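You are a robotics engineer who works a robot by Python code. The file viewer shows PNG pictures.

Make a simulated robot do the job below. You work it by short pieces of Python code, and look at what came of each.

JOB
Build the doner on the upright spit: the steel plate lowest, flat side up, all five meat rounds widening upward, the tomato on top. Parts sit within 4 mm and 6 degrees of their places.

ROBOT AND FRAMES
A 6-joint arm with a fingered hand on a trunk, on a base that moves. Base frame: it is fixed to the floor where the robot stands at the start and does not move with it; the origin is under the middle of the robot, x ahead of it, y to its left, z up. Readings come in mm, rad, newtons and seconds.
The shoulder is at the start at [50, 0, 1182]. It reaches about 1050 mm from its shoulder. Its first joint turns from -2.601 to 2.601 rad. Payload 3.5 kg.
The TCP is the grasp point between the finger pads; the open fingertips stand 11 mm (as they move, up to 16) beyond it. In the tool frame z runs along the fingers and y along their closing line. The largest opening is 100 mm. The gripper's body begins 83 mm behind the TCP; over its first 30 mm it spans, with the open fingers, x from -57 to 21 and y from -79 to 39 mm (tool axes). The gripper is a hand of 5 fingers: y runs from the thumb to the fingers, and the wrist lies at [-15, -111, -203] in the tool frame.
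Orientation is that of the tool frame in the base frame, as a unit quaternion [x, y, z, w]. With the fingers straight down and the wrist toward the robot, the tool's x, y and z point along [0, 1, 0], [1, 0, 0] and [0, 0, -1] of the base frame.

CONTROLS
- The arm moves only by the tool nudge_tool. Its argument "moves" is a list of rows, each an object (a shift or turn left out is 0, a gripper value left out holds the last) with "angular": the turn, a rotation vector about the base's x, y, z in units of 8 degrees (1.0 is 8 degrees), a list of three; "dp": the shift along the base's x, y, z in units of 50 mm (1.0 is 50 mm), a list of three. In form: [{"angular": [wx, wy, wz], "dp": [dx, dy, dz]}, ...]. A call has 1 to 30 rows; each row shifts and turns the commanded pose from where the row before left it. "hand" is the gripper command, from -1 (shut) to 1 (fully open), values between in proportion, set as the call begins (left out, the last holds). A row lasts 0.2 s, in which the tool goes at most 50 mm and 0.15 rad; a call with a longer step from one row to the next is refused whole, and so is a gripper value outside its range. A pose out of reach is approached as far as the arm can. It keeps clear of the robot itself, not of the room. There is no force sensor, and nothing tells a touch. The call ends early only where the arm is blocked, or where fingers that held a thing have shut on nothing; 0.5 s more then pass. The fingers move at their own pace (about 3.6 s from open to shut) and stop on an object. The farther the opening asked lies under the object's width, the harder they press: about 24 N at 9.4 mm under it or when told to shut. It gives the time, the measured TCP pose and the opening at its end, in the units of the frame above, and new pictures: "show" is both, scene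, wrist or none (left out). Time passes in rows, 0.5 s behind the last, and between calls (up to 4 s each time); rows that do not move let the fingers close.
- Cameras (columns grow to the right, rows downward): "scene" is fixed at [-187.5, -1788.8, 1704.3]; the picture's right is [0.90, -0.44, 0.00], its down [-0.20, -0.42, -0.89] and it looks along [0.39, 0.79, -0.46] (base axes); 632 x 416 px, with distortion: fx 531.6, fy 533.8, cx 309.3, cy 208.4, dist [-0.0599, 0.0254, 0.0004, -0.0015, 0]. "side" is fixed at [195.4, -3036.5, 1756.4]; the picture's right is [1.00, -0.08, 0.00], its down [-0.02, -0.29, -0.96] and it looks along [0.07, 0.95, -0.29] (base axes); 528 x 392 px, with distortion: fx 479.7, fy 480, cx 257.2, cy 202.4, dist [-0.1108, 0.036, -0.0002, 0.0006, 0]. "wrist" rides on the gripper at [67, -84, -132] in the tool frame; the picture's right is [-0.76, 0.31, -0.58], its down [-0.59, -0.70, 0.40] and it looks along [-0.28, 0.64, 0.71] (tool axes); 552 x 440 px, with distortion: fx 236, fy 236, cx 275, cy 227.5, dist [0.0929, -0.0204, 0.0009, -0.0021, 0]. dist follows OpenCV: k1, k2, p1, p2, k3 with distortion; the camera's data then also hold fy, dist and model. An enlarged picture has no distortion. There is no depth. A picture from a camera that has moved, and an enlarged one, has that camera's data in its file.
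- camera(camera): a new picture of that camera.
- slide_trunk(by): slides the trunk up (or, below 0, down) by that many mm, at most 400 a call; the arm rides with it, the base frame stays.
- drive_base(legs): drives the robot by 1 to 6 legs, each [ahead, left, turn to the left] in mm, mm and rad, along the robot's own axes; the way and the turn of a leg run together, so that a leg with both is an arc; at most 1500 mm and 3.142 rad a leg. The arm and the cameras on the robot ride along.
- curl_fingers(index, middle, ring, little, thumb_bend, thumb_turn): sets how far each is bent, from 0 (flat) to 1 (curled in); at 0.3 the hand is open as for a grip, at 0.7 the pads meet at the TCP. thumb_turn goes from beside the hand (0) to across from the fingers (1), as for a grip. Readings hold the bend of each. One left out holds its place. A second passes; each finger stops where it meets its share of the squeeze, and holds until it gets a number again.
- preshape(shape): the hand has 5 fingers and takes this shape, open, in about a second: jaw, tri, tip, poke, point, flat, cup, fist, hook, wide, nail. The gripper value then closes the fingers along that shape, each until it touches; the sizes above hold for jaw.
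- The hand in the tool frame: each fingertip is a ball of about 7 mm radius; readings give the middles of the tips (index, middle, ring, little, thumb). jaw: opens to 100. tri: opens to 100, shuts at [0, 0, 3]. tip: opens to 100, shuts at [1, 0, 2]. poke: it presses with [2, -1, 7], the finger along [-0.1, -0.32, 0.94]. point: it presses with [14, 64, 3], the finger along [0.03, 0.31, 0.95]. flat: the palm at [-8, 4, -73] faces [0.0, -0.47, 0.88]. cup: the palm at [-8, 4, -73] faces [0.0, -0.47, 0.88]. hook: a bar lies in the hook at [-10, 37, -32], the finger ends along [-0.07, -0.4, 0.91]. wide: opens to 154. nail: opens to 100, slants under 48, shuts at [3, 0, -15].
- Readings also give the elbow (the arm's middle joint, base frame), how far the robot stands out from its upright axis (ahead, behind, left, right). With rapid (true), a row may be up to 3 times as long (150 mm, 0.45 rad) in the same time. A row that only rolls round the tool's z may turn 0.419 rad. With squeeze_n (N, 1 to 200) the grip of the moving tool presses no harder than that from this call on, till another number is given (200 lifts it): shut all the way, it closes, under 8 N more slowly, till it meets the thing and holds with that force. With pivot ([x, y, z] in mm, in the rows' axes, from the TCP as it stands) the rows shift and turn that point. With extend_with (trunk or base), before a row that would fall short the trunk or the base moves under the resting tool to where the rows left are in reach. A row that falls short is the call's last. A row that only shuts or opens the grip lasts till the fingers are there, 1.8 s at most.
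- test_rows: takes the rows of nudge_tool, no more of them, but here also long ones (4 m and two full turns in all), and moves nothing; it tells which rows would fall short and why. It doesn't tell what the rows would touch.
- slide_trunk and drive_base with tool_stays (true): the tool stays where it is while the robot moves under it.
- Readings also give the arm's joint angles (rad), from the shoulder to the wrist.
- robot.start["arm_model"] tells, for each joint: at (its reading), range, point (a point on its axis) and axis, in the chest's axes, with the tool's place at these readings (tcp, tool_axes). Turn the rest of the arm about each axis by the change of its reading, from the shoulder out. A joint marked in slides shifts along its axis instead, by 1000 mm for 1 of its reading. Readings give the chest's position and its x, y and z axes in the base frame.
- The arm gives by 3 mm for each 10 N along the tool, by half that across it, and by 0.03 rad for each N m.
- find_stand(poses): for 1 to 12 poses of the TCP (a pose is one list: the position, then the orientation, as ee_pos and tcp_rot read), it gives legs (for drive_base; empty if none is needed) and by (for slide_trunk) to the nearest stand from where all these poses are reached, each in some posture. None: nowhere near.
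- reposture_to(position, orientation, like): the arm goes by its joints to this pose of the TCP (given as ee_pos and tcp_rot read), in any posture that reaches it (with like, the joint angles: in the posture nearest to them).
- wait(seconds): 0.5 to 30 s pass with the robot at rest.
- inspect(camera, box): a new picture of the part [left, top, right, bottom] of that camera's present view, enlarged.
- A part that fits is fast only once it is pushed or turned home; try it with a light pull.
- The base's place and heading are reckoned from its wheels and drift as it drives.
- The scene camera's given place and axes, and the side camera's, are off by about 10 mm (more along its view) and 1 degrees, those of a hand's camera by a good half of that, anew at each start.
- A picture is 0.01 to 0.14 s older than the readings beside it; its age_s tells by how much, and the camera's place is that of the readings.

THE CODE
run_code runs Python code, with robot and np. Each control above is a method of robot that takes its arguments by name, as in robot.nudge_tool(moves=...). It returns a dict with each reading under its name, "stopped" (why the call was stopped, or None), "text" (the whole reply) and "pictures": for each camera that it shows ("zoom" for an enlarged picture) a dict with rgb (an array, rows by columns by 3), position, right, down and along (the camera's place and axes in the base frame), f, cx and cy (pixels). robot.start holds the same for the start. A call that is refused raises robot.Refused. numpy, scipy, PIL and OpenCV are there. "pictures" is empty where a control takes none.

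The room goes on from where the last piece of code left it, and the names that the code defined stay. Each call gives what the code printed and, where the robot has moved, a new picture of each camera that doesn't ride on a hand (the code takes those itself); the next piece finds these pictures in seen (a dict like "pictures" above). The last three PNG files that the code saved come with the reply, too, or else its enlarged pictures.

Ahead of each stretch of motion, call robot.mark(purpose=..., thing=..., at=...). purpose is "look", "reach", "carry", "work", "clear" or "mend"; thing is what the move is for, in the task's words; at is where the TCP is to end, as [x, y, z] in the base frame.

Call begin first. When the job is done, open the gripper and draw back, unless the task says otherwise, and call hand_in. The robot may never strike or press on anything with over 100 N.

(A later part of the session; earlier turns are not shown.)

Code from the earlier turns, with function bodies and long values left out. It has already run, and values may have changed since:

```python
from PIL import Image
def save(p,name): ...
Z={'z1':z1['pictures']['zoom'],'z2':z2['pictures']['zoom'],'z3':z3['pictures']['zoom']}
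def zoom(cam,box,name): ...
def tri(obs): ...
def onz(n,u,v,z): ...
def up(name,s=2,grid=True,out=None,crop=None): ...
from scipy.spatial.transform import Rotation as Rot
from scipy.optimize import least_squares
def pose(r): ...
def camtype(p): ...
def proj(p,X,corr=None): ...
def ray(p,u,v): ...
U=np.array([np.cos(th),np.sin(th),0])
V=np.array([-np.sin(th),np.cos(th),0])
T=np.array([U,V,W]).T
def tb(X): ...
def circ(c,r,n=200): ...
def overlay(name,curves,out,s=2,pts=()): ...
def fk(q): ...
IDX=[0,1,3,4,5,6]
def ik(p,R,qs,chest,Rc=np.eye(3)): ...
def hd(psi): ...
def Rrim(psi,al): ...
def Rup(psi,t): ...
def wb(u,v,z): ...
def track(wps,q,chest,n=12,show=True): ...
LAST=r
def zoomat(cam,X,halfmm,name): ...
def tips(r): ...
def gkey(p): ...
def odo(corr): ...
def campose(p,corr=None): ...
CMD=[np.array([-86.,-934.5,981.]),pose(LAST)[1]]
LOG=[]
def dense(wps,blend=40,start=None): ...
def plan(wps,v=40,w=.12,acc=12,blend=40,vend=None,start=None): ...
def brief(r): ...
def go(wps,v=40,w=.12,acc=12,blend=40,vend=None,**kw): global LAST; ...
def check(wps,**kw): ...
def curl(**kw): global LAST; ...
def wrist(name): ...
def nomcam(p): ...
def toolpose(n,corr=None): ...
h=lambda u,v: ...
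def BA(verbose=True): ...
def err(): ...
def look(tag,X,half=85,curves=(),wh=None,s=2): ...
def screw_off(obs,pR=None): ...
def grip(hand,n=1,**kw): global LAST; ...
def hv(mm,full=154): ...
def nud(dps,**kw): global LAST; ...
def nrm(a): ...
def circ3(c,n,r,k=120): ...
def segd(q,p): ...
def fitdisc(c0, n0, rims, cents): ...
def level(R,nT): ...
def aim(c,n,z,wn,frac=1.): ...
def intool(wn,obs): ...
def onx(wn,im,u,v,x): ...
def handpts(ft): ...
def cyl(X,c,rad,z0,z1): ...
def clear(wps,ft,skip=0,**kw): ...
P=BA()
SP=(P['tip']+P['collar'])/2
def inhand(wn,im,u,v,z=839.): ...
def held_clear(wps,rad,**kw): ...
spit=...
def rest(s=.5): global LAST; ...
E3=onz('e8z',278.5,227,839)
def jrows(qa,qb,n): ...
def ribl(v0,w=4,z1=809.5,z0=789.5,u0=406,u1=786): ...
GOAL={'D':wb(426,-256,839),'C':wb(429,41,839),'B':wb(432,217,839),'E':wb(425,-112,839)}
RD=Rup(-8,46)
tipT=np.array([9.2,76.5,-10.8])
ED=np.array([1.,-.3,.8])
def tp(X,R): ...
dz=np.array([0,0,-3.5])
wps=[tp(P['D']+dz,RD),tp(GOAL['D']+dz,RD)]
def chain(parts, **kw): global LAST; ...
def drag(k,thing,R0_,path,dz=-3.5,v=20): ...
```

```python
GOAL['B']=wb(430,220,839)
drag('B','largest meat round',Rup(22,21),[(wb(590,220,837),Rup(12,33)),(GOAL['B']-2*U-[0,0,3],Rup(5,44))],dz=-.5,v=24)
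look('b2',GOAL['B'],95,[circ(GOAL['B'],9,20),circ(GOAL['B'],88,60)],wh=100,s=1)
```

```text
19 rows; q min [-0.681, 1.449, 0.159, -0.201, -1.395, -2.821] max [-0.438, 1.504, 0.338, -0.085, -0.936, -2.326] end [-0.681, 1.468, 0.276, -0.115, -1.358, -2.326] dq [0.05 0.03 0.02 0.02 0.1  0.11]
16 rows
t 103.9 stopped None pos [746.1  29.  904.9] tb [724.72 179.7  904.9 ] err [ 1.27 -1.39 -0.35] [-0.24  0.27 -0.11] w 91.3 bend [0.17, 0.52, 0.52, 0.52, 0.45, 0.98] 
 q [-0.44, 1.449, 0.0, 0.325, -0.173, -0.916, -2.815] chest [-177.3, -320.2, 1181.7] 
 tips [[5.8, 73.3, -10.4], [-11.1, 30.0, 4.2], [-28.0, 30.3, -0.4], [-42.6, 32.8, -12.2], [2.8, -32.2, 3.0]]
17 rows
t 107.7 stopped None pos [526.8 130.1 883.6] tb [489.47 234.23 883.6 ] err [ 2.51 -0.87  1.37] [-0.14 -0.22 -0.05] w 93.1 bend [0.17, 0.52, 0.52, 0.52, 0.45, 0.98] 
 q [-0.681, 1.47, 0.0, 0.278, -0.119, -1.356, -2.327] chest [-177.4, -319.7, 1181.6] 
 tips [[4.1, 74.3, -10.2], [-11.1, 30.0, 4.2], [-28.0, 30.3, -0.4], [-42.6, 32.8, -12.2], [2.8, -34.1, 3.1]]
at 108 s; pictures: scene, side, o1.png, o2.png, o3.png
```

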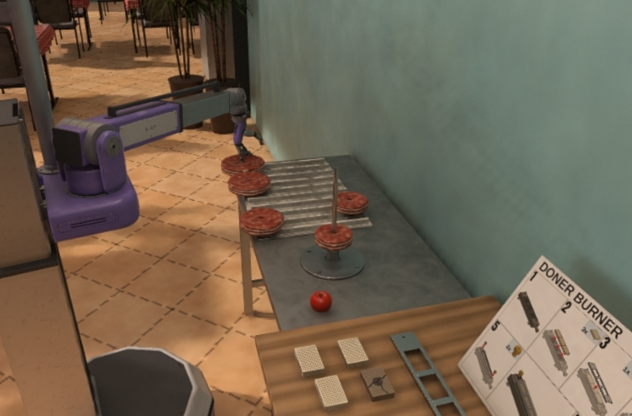

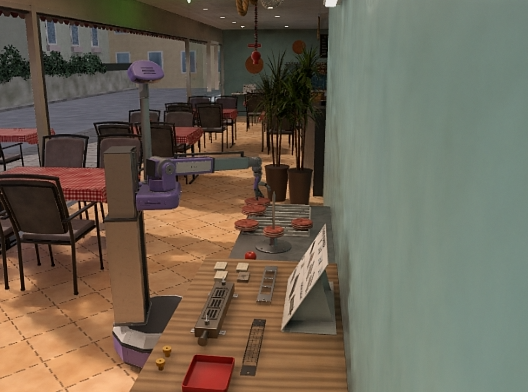

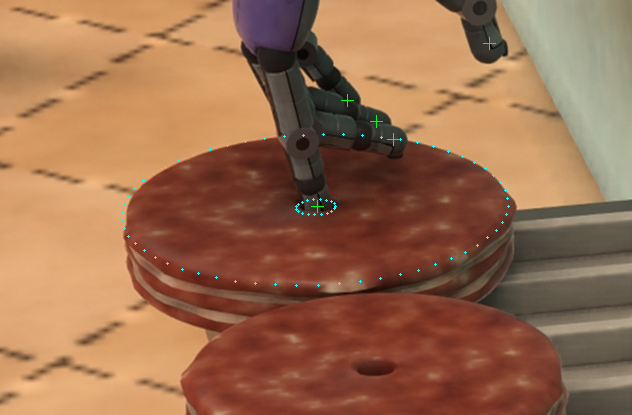

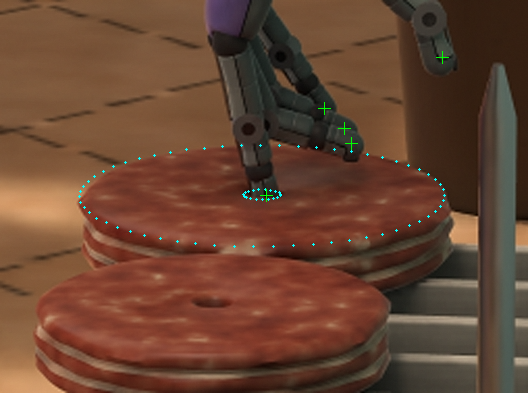

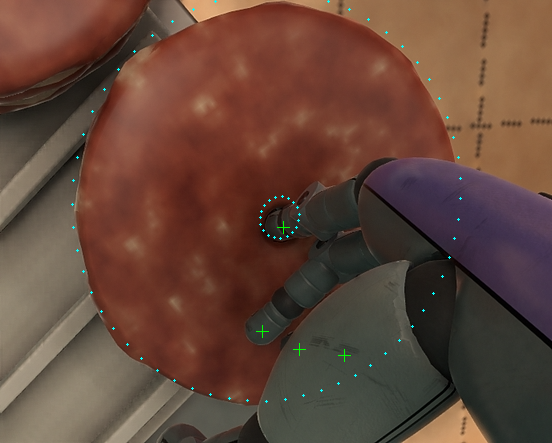

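```python
zoomat('scene',E3,50,'k2');save(Z['k2'],'k2.png')
GOAL['E']=wb(425,-112,839)
drag('E','second meat round',Rup(-8,33),[(wb(590,-112,838),Rup(-6,38)),(GOAL['E']-2*U-[0,0,2],Rup(-4,44))],dz=-2,v=24)
look('e9',GOAL['E'],95,[circ(GOAL['E'],9,20),circ(GOAL['E'],64,60)],wh=150,s=2)
```

```text
27 rows; q min [-0.68, 1.425, 0.063, -0.147, -1.395, -2.747] max [-0.02, 1.512, 0.293, -0.085, -1.142, -2.326] end [-0.281, 1.425, 0.063, -0.085, -1.292, -2.568] dq [0.05 0.04 0.03 0.01 0.04 0.03]
23 rows
t 112.8 stopped None pos [ 743.5 -353.8  893.8] tb [ 799.8  -195.68  893.8 ] err [ 1.05  0.42 -0.68] [-0.17  0.48  0.01] w 94.3 bend [0.16, 0.52, 0.52, 0.52, 0.45, 0.98] 
 q [-0.026, 1.464, 0.0, 0.298, -0.138, -1.147, -2.737] chest [-177.1, -321.0, 1181.9] 
 tips [[5.9, 75.6, -9.2], [-11.1, 30.0, 4.2], [-28.0, 30.3, -0.4], [-42.6, 32.8, -12.2], [2.8, -34.1, 3.1]]
21 rows
t 117.3 stopped None pos [ 453.9 -203.1  882.3] tb [ 485.66 -106.83  882.3 ] err [ 2.27 -0.32  0.57] [-0.31  0.01  0.21] w 93.9 bend [0.16, 0.52, 0.52, 0.52, 0.45, 0.98] 
 q [-0.286, 1.428, 0.0, 0.065, -0.091, -1.297, -2.567] chest [-176.9, -319.9, 1181.3] 
 tips [[3.9, 74.2, -9.9], [-11.1, 30.0, 4.2], [-28.0, 30.3, -0.4], [-42.6, 32.8, -12.2], [2.8, -34.1, 3.1]]
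at 117 s; pictures: scene, side, o1.png, o2.png, o3.png
```

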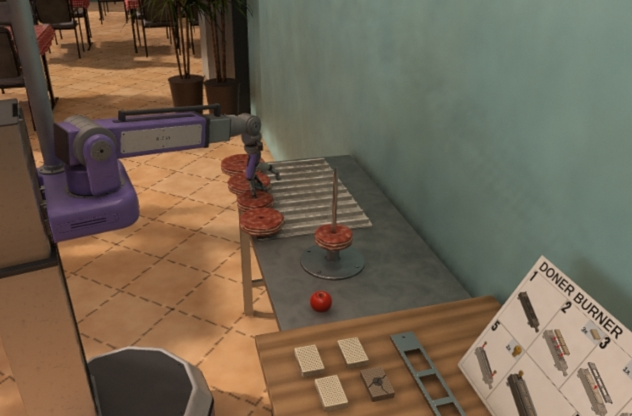

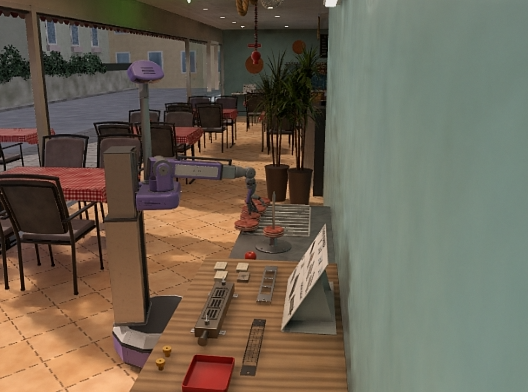

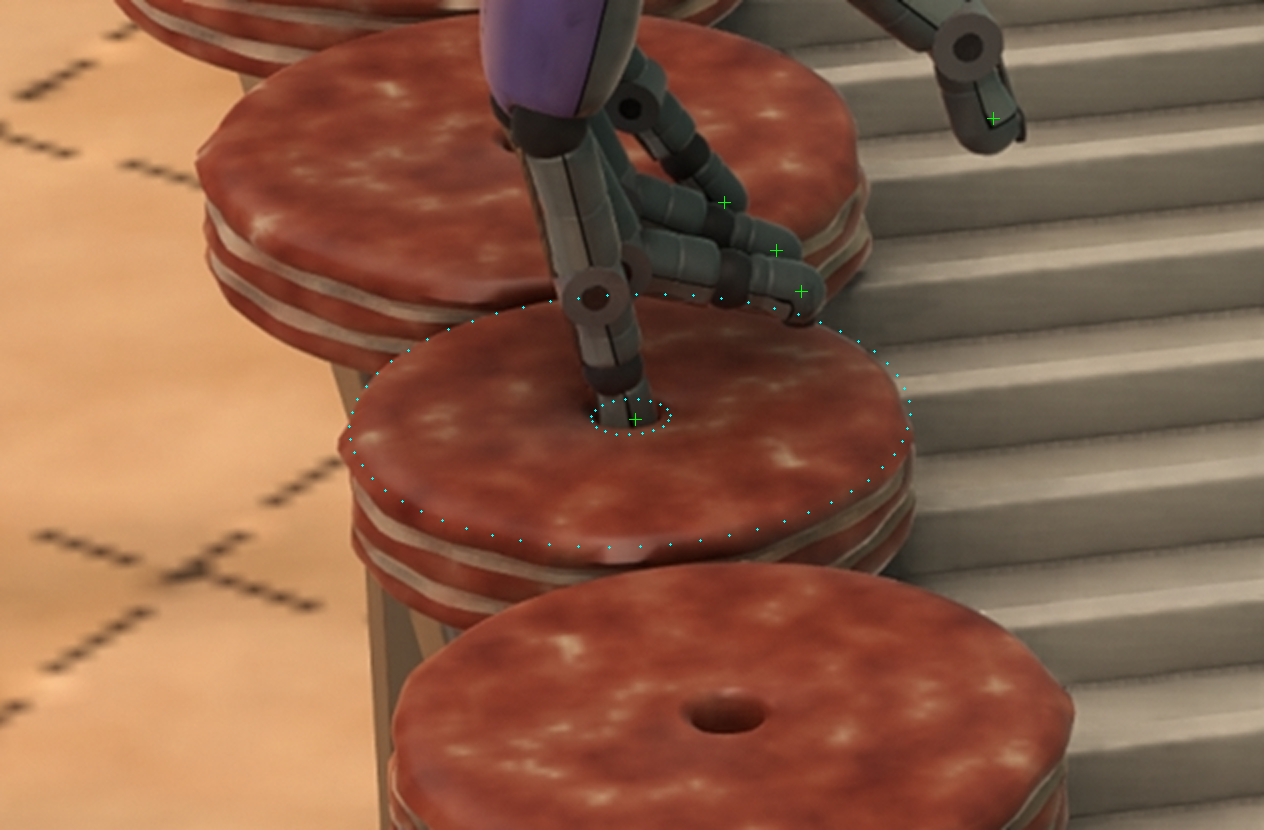

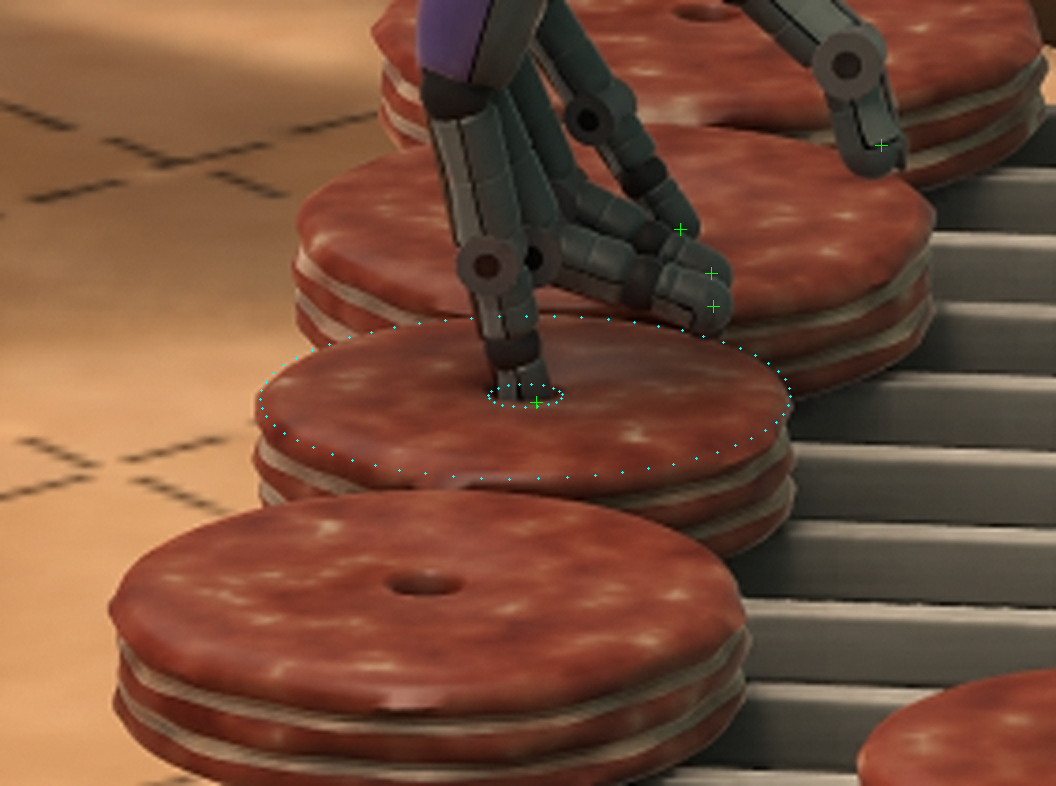

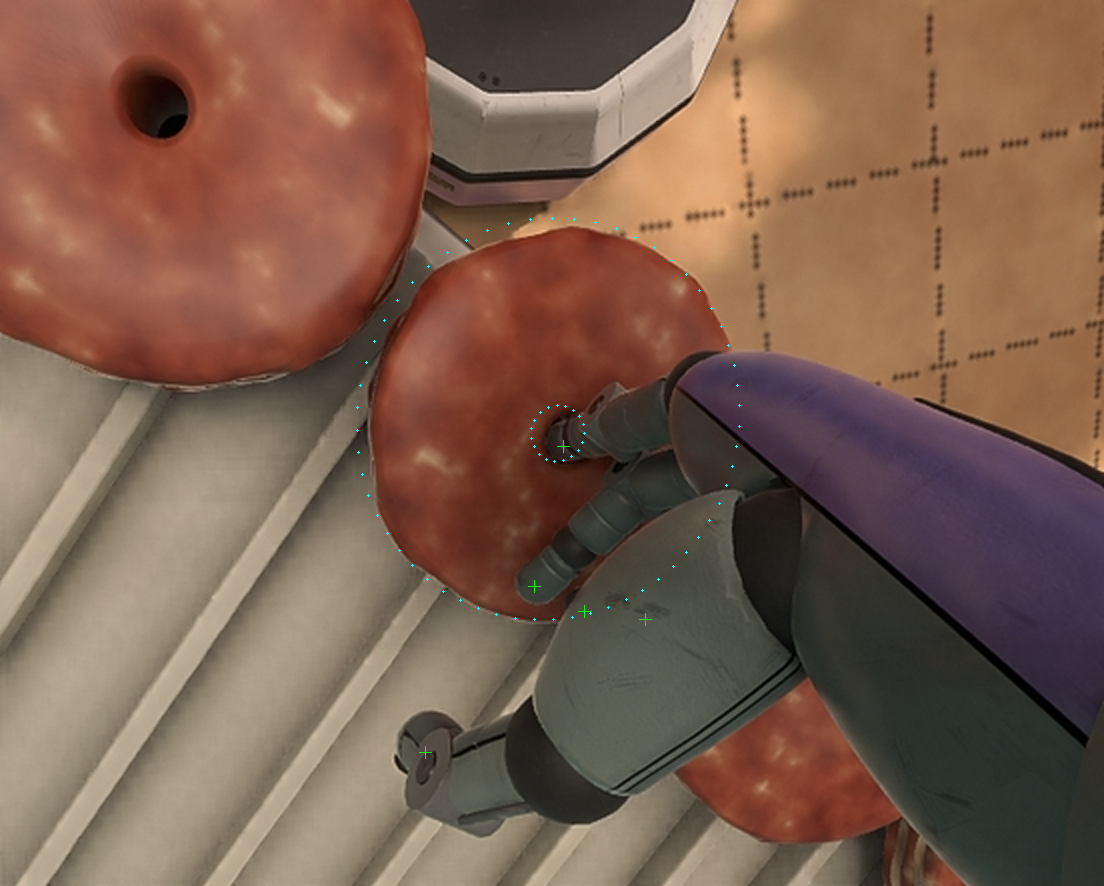

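```python
POS={'D':tri([('e9s',*h(725,712)),('e9d',*h(424,582)),('e9z',*h(155,100))])[0],'C':onz('b2s',375,368,839),'E':wb(424.5,-111,839),'B':wb(432,222,839)}
for k in POS: print(k,tb(POS[k]))
def gpose(k,psi,back=0,t_=-3,off=None):
    R=Rup(psi,t_);off=off or {'E':31,'D':35,'C':35,'B':38}[k]
    p=POS[k]-(off+back)*hd(psi)+7*hd(psi-90);p[2]=828;return p,R
for us,vs,zs in [(-345,-310,1052),(-340,-330,1082)]:
    c2=wb(us,vs,zs)-[50.8,1,0];print('chest',c2)
    for nm,(p_,R_) in [('Epre',gpose('E',0,50)),('E',gpose('E',0)),('Dpre',gpose('D',-6,55)),('D',gpose('D',-6)),('Cpre',gpose('C',0,62)),('Bpre',gpose('B',4,68)),('B',gpose('B',4)),('top',(SP-31*hd(-28)+[0,0,1125],Rup(-28,0))),('low',(SP-31*hd(-28)+[0,0,915],Rup(-28,15)))]:
        print(nm,ik(p_,R_,[-.2,1.3,0,.1,-.5,-.5,-2.4],c2)[IDX].round(3).tolist())
    print('tom',ik(P['tom']-[0,0,20],Rrim(25,30),[.5,1.4,0,.3,0,-.7,.5],c2)[IDX].round(3).tolist(),ik(SP+[0,0,1135],Rrim(35,30),[.5,1.4,0,.3,0,-.7,.5],c2)[IDX].round(3).tolist())
for v_ in (250,300,350,400): print(onz('scene0',0,v_,0))
zoom('side',[0,200,255,390],'fl');overlay('fl',[circ([-452,-235,0],335,100)],'o1.png')
```

```text
D [ 420.11 -253.88  838.9 ]
C [427.96  40.91 839.  ]
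E [ 424.5 -111.   839. ]
B [432. 222. 839.]
chest [-451.5 -234.6 1052. ]
Epre [-0.203, 1.339, 0.057, -0.727, -0.516, -2.246]
E [-0.168, 1.357, 0.102, -0.668, -0.508, -2.323]
Dpre [0.004, 1.318, 0.014, -0.627, -0.438, -2.386]
D [0.035, 1.342, 0.066, -0.552, -0.441, -2.476]
Cpre [-0.451, 1.365, 0.122, -0.886, -0.71, -1.987]
Bpre [-0.638, 1.395, 0.226, -0.913, -0.819, -1.918]
B [-0.574, 1.407, 0.275, -0.877, -0.777, -1.986]
top [0.263, 1.813, 0.288, -0.413, -0.976, -2.63]
low [0.282, 1.6, 0.299, -0.296, -0.999, -2.646]
tom [0.642, 1.471, 0.291, -0.127, -0.671, 0.942] [0.382, 1.875, 0.358, -0.159, -1.083, 0.977]
chest [-450.66 -255.2  1082.  ]
Epre [-0.242, 1.287, 0.069, -0.83, -0.506, -2.117]
E [-0.204, 1.309, 0.112, -0.765, -0.495, -2.202]
Dpre [-0.039, 1.26, 0.022, -0.766, -0.42, -2.22]
D [-0.004, 1.289, 0.072, -0.677, -0.419, -2.329]
Cpre [-0.482, 1.32, 0.137, -0.942, -0.707, -1.904]
Bpre [-0.662, 1.357, 0.243, -0.951, -0.815, -1.857]
B [-0.597, 1.371, 0.291, -0.916, -0.773, -1.925]
top [0.236, 1.776, 0.276, -0.446, -0.953, -2.583]
low [0.256, 1.562, 0.292, -0.32, -0.97, -2.603]
tom [0.621, 1.43, 0.282, -0.16, -0.633, 0.986] [0.358, 1.844, 0.341, -0.181, -1.055, 1.009]
[-635.17 1374.79    0.  ]
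[-630.5   847.59    0.  ]
[-627.74  443.33    0.  ]
[-626.16  123.06    0.  ]
at 117 s; pictures: fl.png, o1.png
```

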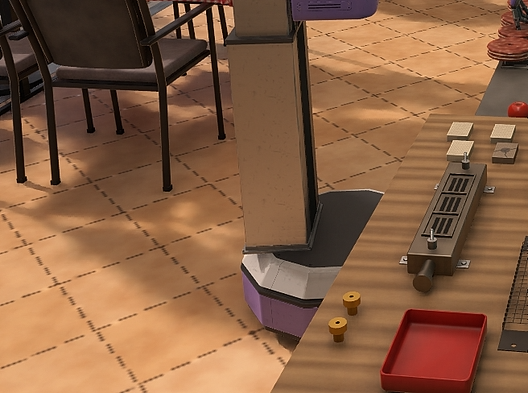

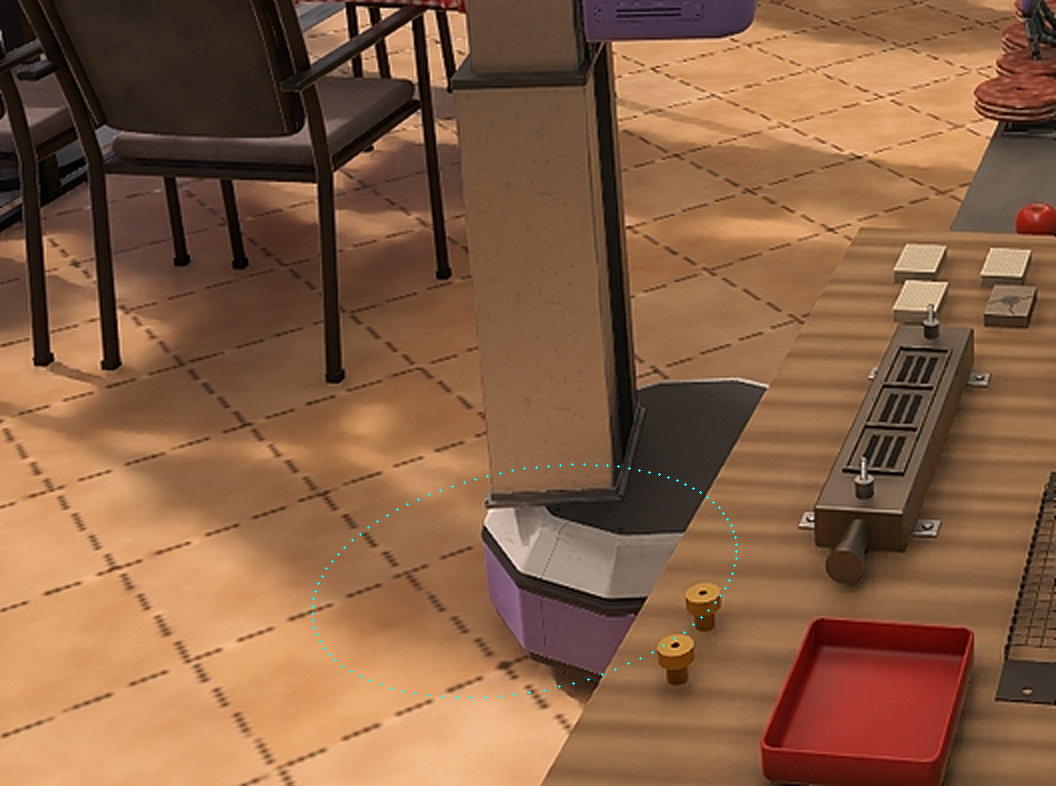

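```python
robot.mark(purpose='clear',thing='second meat round',at=(CMD[0]+[0,0,45]).tolist())
r=go([(CMD[0]+[0,0,45]+1*U,None)],v=18,acc=6)
robot.mark(purpose='reach',thing='second meat round',at=gpose('E',0)[0].tolist())
def jump(fn,**kw):
    global LAST
    e0=err();r=fn(**kw);LAST=r;LOG.append(r);CMD[0]=pose(r)[0]-e0;brief(r);return r
r=jump(robot.drive_base,legs=[[-267,59,0]]);print(r['robot x, y, heading'])
if not r['stopped'] and tb(pose(r)[0])[0]<260:
    r=jump(robot.slide_trunk,by=-100)
    r=jump(robot.preshape,shape='jaw')
    CMD[0]=pose(r)[0];CMD[1]=pose(r)[1]
    wps=[gpose('E',0,58)];check(wps)
    r=go(wps,v=30,w=.13,acc=9,vend=6,hand=hv(48,100))
    look('f1',POS['E']-50*U-[0,0,15],85,[circ(POS['E'],9,20),circ(POS['E'],64,60),circ(POS['D'],9,20),circ(POS['C'],9,20)],wh=130)
```

```text
6 rows
t 118.8 stopped None pos [ 453.2 -205.1  928.3] tb [ 485.38 -108.94  928.3 ] err [ 0.59 -2.12  1.57] [-0.32  0.27  0.1 ] w 95.2 bend [0.15, 0.52, 0.52, 0.52, 0.45, 0.98] 
 q [-0.284, 1.511, 0.0, 0.061, -0.087, -1.381, -2.578] chest [-177.1, -319.9, 1181.3] 
 tips [[3.3, 75.8, -10.8], [-11.1, 30.0, 4.2], [-28.0, 30.3, -0.4], [-42.6, 32.8, -12.2], [2.8, -34.1, 3.1]]
t 121.0 stopped None pos [ 188.3 -140.2  927.7] tb [212.82 -99.1  927.7 ] err [ 0.59 -2.12  1.57] [-0.44  0.03  0.5 ] w 95.2 bend [0.15, 0.52, 0.52, 0.52, 0.45, 0.98] 
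 q [-0.284, 1.511, 0.0, 0.061, -0.089, -1.381, -2.576] chest [-443.0, -261.8, 1181.4] 
 tips [[3.3, 75.8, -10.8], [-11.1, 30.0, 4.2], [-28.0, 30.3, -0.4], [-42.6, 32.8, -12.2], [2.8, -34.1, 3.1]]
[-441.2, -263.7, 0.009]
t 122.8 stopped None pos [ 187.5 -139.9  826.9] tb [211.97 -98.97 826.9 ] err [ 0.59 -2.12  1.57] [-0.44  0.03  0.5 ] w 95.2 bend [0.15, 0.52, 0.52, 0.52, 0.45, 0.98] 
 q [-0.284, 1.508, 0.0, 0.061, -0.089, -1.377, -2.576] chest [-442.2, -261.4, 1084.6] 
 tips [[3.3, 75.8, -10.8], [-11.1, 30.0, 4.2], [-28.0, 30.3, -0.4], [-42.6, 32.8, -12.2], [2.8, -34.1, 3.1]]
t 123.7 stopped None pos [ 187.4 -139.9  826.5] tb [211.88 -98.99 826.5 ] err [ 0.59 -2.12  1.57] [-0.44  0.03  0.5 ] w 89.5 bend [0.32, 0.31, 0.32, 0.33, 0.3, 0.98] 
 q [-0.284, 1.508, 0.0, 0.061, -0.089, -1.377, -2.576] chest [-442.2, -261.4, 1084.6] 
 tips [[5.5, 55.9, -1.6], [-11.3, 55.6, 4.6], [-28.6, 54.9, 0.9], [-43.3, 50.3, -18.8], [-0.3, -57.5, 3.2]]
11 rows; q min [-0.294, 1.275, 0.042, -0.865, -1.371, -2.574] max [-0.264, 1.502, 0.061, -0.091, -0.514, -2.07] end [-0.264, 1.275, 0.056, -0.865, -0.514, -2.07] dq [0.01 0.04 0.01 0.13 0.12 0.1 ]
11 rows
t 126.5 stopped None pos [ 305.3 -183.5  828.8] tb [ 336.17 -117.78  828.8 ] err [0.7  0.08 0.8 ] [0.15 0.16 0.05] w 46.5 bend [0.51, 0.51, 0.5, 0.53, 0.52, 1.0] 
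 q [-0.258, 1.283, 0.0, 0.056, -0.846, -0.518, -2.086] chest [-442.1, -261.4, 1084.6] 
 tips [[5.4, 30.6, 4.1], [-10.9, 30.5, 3.7], [-28.3, 32.0, -0.2], [-41.9, 32.4, -12.1], [0.3, -31.7, 3.7]]
at 126 s; pictures: scene, side, o1.png, o2.png, o3.png
```

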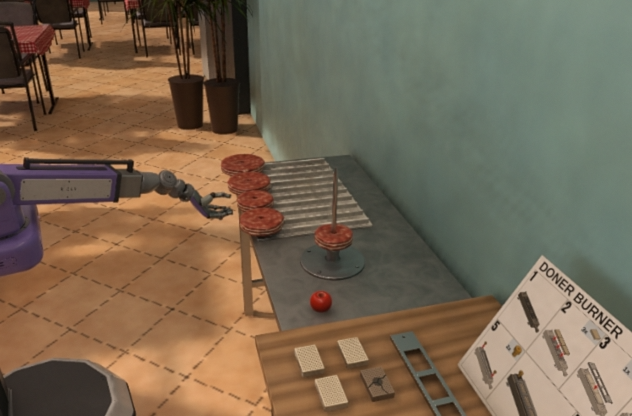

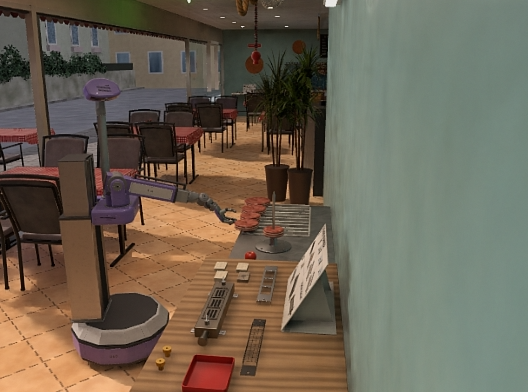

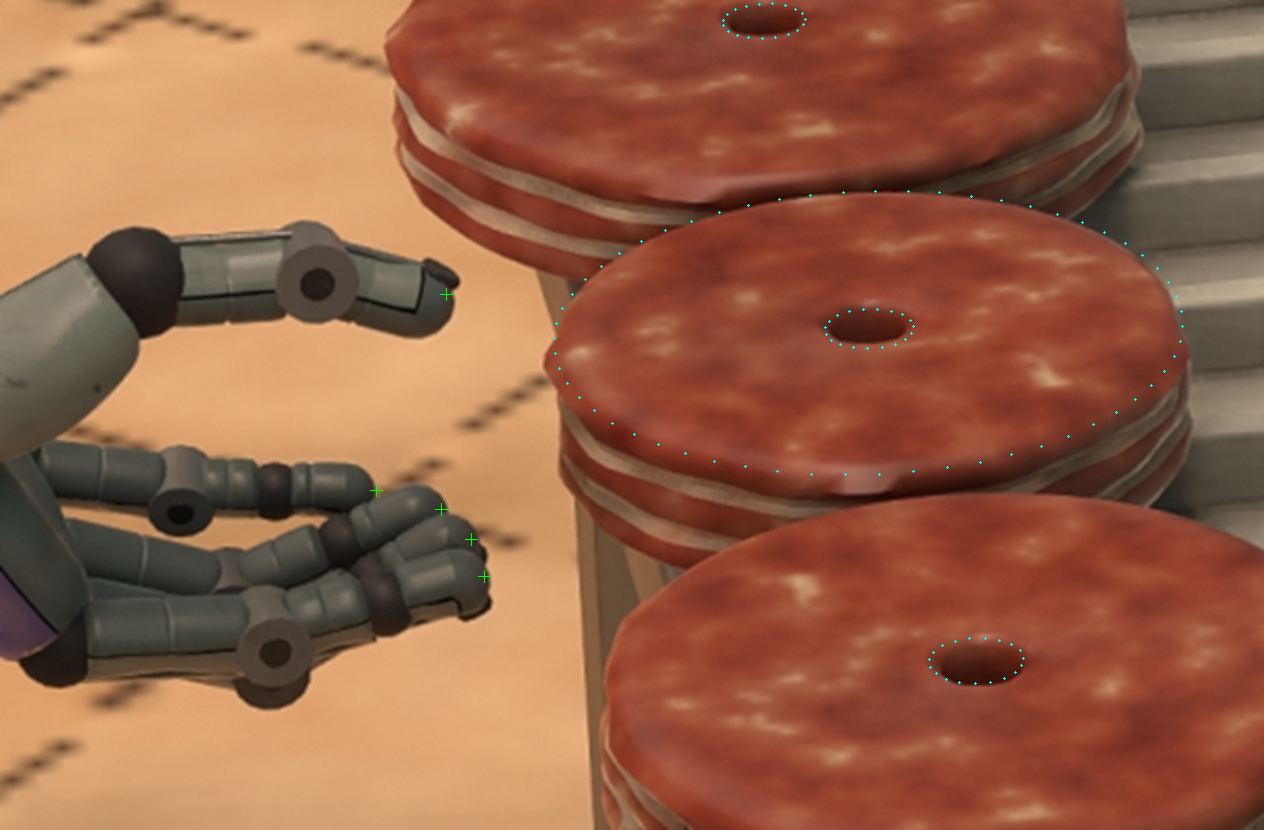

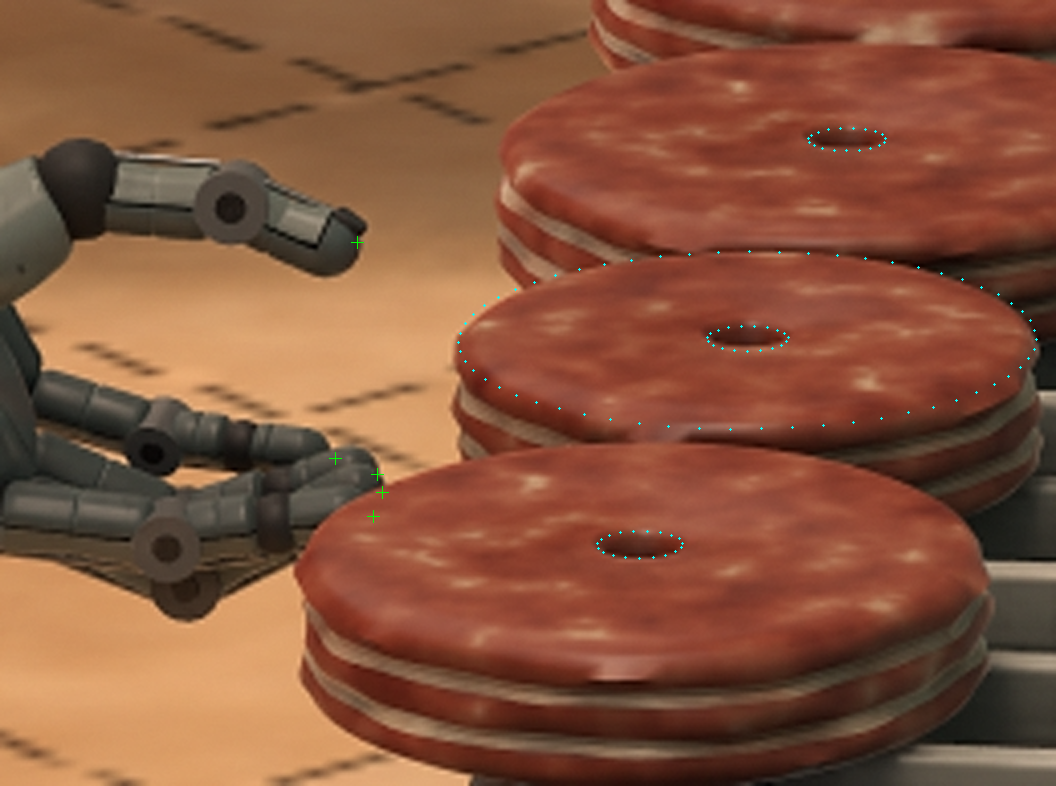

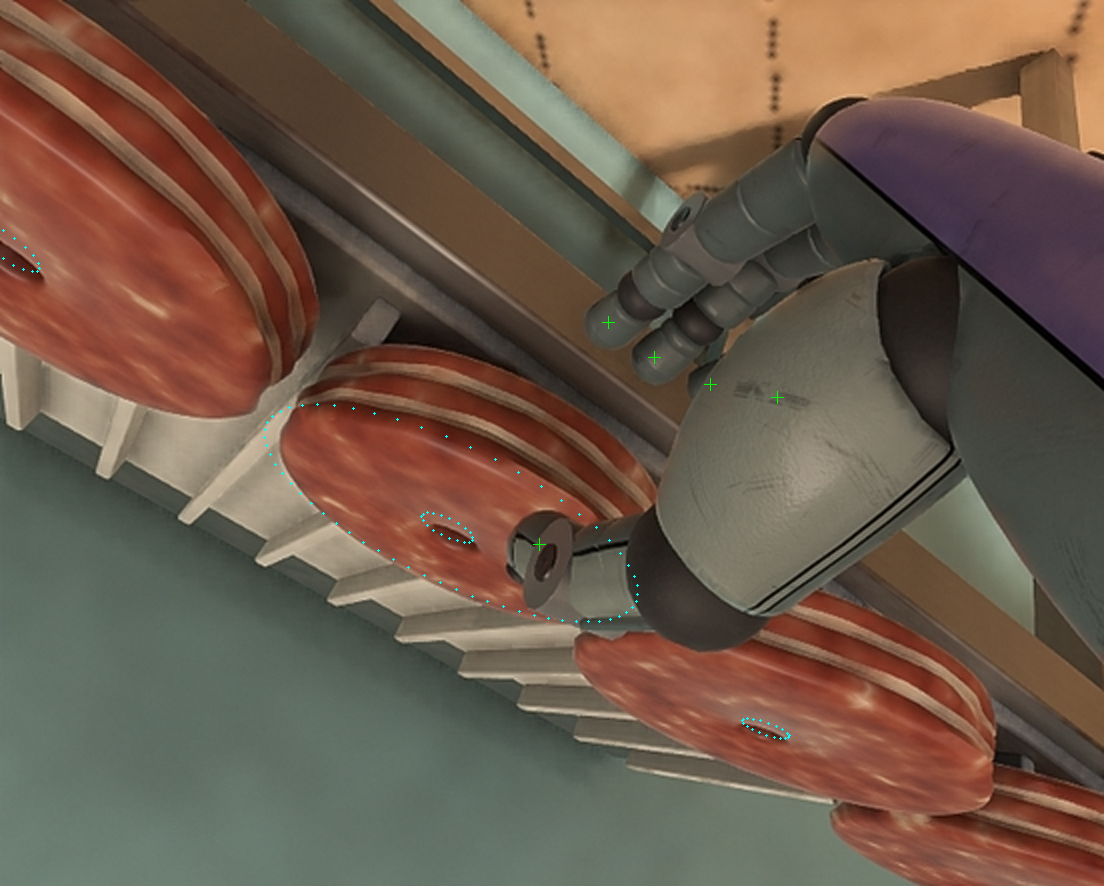

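```python
overlay('f1w',[],'o1.png',pts=[P[k] for k in ('tip','b1','b2','b3','b4','rib1R','t2','r2')])
zoomat('wrist',wb(786,-200,800),130,'f1a');overlay('f1a',[],'o2.png',pts=[P['rib1R'],P['r2']])
zoomat('wrist',P['tip']-[0,0,60],120,'f1b');overlay('f1b',[spit],'o3.png',pts=[P['tip']])
Image.open('o1.png').save('o1b.png');Image.open('o2.png').save('o2b.png');Image.open('o3.png').save('o3b.png')
```

```text
at 126 s; pictures: o1b.png, o2b.png, o3b.png
```

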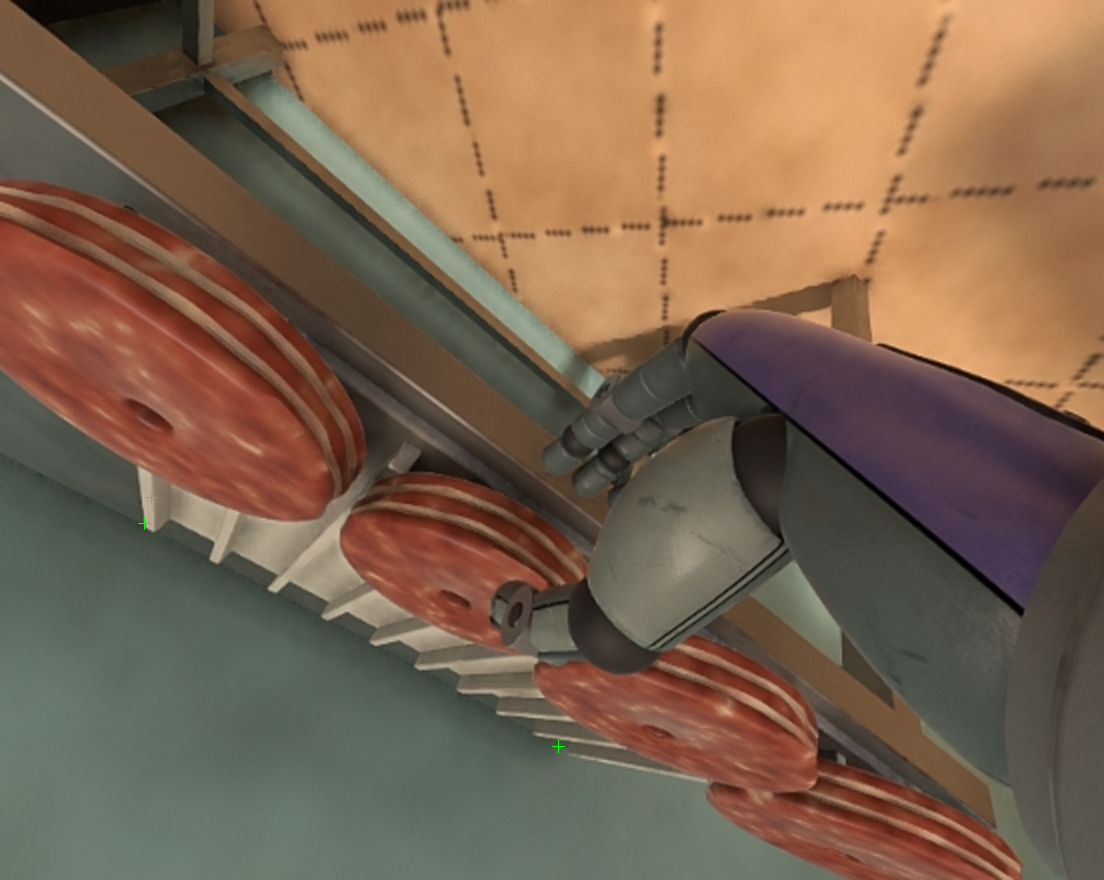

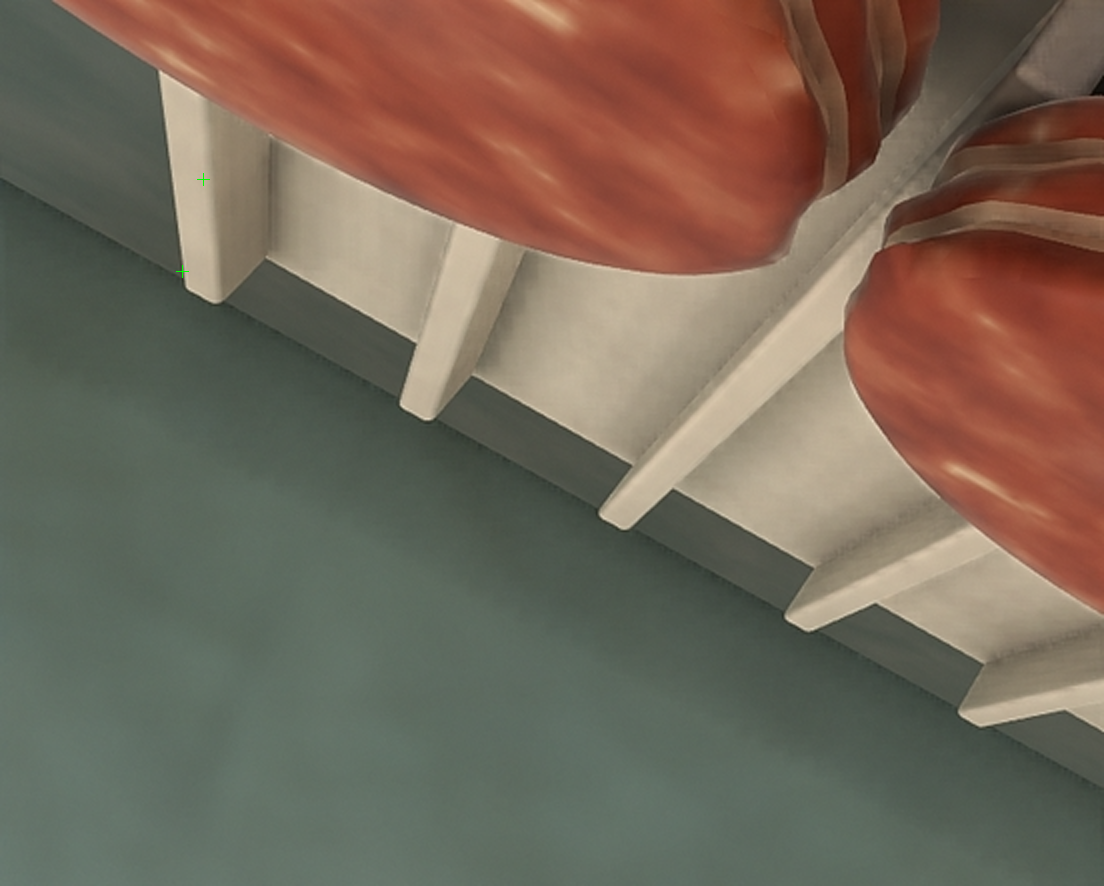

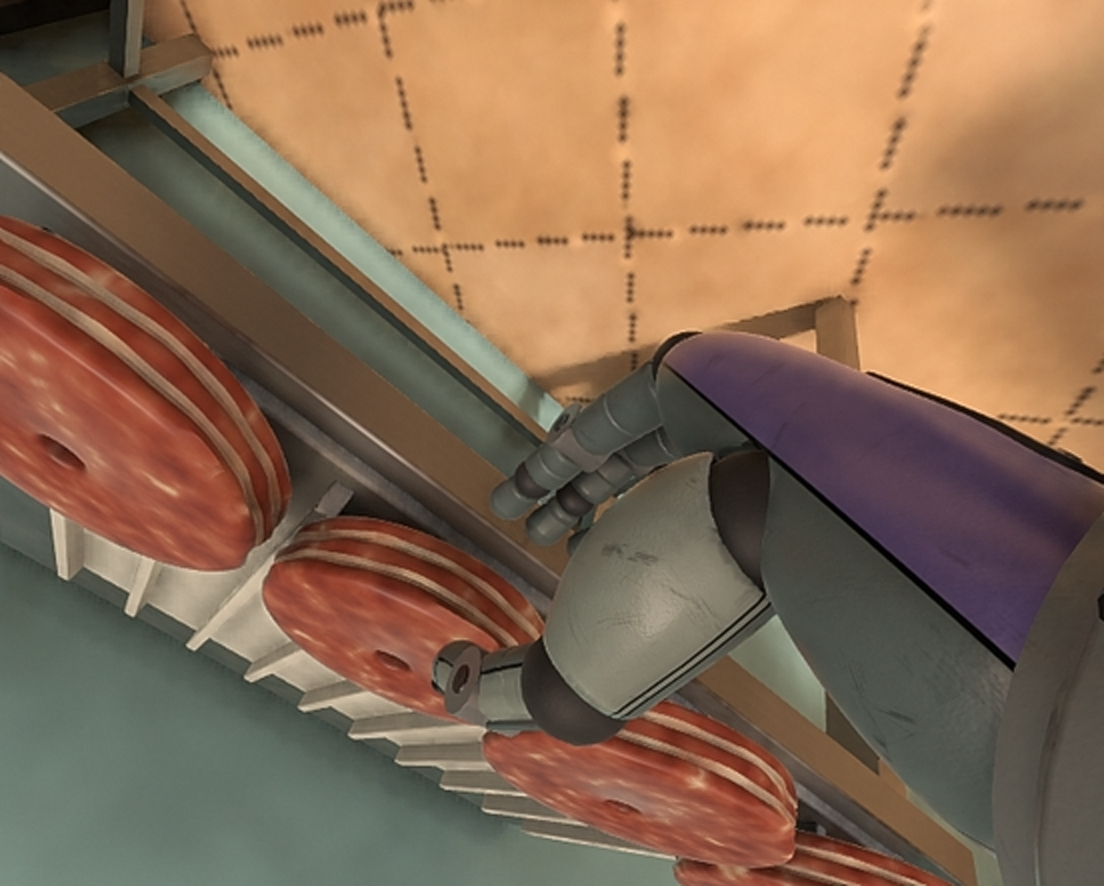

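```python
WT=[np.eye(3),np.zeros(3)]
_campose=campose
def campose(p,corr=None):
    o,R=_campose(p,corr)
    if camtype(p)!='wrist': o,R=WT[0]@o+WT[1],WT[0]@R
    return o,R
def wb(u,v,z): return WT[0]@(T@np.array([u,v,z],float))+WT[1]
def tb(X): return ((np.array(X)-WT[1])@WT[0])@T
def shift_world(d,yaw,c):
    global SP,spit
    Rz=Rot.from_rotvec([0,0,yaw]).as_matrix();g=lambda X:Rz@(X-c)+c+d
    WT[0],WT[1]=Rz@WT[0],g(WT[1])
    for D_ in (P,POS):
        for k in D_: D_[k]=g(D_[k])
    SP=g(SP);SP[2]=0;spit=np.array([SP+[0,0,z] for z in np.linspace(850,1095.5,50)])
POS['E']=onz('f1s',*h(866,326),839);POS['D']=onz('f1s',*h(979,662),839);POS['C']=onz('f1s',*h(764,20),839)
print([tb(POS[k]) for k in 'DEC'])
pt,Rt=toolpose('f1w');tp_=np.array(LAST['fingertips'])@Rt.T+pt
wo=[(POS['D'],'f1w',150,414,.7),(POS['E'],'f1z',453,535,1),(POS['C'],'f1z',766,732,1),(P['rib1R'],'f1a',186,290,3)]
fo=[(tp_[4],'f1s',417,300),(tp_[4],'f1d',328,246),(tp_[0],'f1s',455,583),(tp_[3],'f1s',350,490),(tp_[3],'f1d',303,456)]
def f(x):
    Rz=Rot.from_rotvec([0,0,x[3]]).as_matrix();r=[x[2]/1.,x[3]/.004]
    for X,im,u,v,s in wo: r+=list((proj(im,Rz@(X-pt)+pt+x[:3])[0]-h(u,v))/s)
    for X,im,u,v in fo: r+=list((proj(im,Rz.T@(X-pt-x[:3])+pt)[0]-h(u,v))/2)
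    return np.array(r)
s=least_squares(f,np.zeros(4),x_scale=[1,1,1,.001]);print(s.x[:3]@T,np.degrees(s.x[3]),s.fun.round(1))
shift_world(np.r_[s.x[:2],0],s.x[3],pt)
print(tb(pt),tb(CMD[0]),tb(gpose('E',0)[0]))
print('iPIP',intool('f1w',[('f1s',275,651),('f1d',166,548)]),'mPIP',onx('f1w','f1d',186,587,-2))
```

```text
[array([ 420.51, -254.88,  839.  ]), array([ 424.14, -109.85,  839.  ]), array([428.11,  41.23, 839.  ])]
[ 5.55  3.05 -0.04] 0.020773701270280182 [-0.   0.1  0.8  1.7 -1.   0.5 -2.7 -0.5  1.4 -1.1  0.8 -0.3  0.6 -1.2  0.8 -0.5  0.1  1.   1.5  0.1]
[ 330.67 -120.21  829.61] [ 329.94 -121.05  828.  ] [ 393.13 -116.84  828.  ]
iPIP [ 16.4  34.  -34.9] mPIP [ -2.   49.6 -34.7]
at 126 s; pictures: none, as the robot has not moved
```

```python
g,Rg=gpose('E',0,t_=0,off=32.5);g=g-[.7,.3,-.4]
r=go([(g,Rg)],v=14,acc=6,vend=3)
r=nud([[0,0,0]]*5,hand=-1,squeeze_n=200)
look('f2',POS['E']-30*U-[0,0,15],85,[circ(POS['E'],9,20),circ(POS['E'],64,60)],wh=110)
```

```text
8 rows
t 128.8 stopped None pos [ 365.4 -192.8  828.3] tb [ 391.35 -117.76  828.3 ] err [ 0.24 -0.54 -0.1 ] [0.18 0.04 0.04] w 47.9 bend [0.51, 0.5, 0.5, 0.51, 0.52, 1.0] 
 q [-0.211, 1.33, 0.0, 0.113, -0.667, -0.55, -2.285] chest [-442.0, -261.5, 1084.6] 
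 tips [[5.4, 30.6, 4.1], [-10.9, 30.5, 3.7], [-28.3, 32.0, -0.2], [-42.6, 33.0, -13.1], [0.3, -31.7, 3.7]]
t 131.4 stopped None pos [ 366.1 -192.4  829.2] tb [ 391.95 -117.23  829.2 ] err [ 0.94 -0.14  0.8 ] [-0.23  0.02  0.11] w 27.6 bend [0.56, 0.56, 0.56, 0.59, 0.63, 1.0] 
 q [-0.213, 1.328, 0.0, 0.113, -0.677, -0.55, -2.279] chest [-441.8, -261.5, 1084.6] 
 tips [[6.4, 24.4, 4.5], [-10.5, 25.1, 3.0], [-27.6, 24.6, 0.4], [-43.3, 23.8, -11.8], [0.4, -16.1, 2.3]]
at 131 s; pictures: scene, side, o1.png, o2.png, o3.png
```

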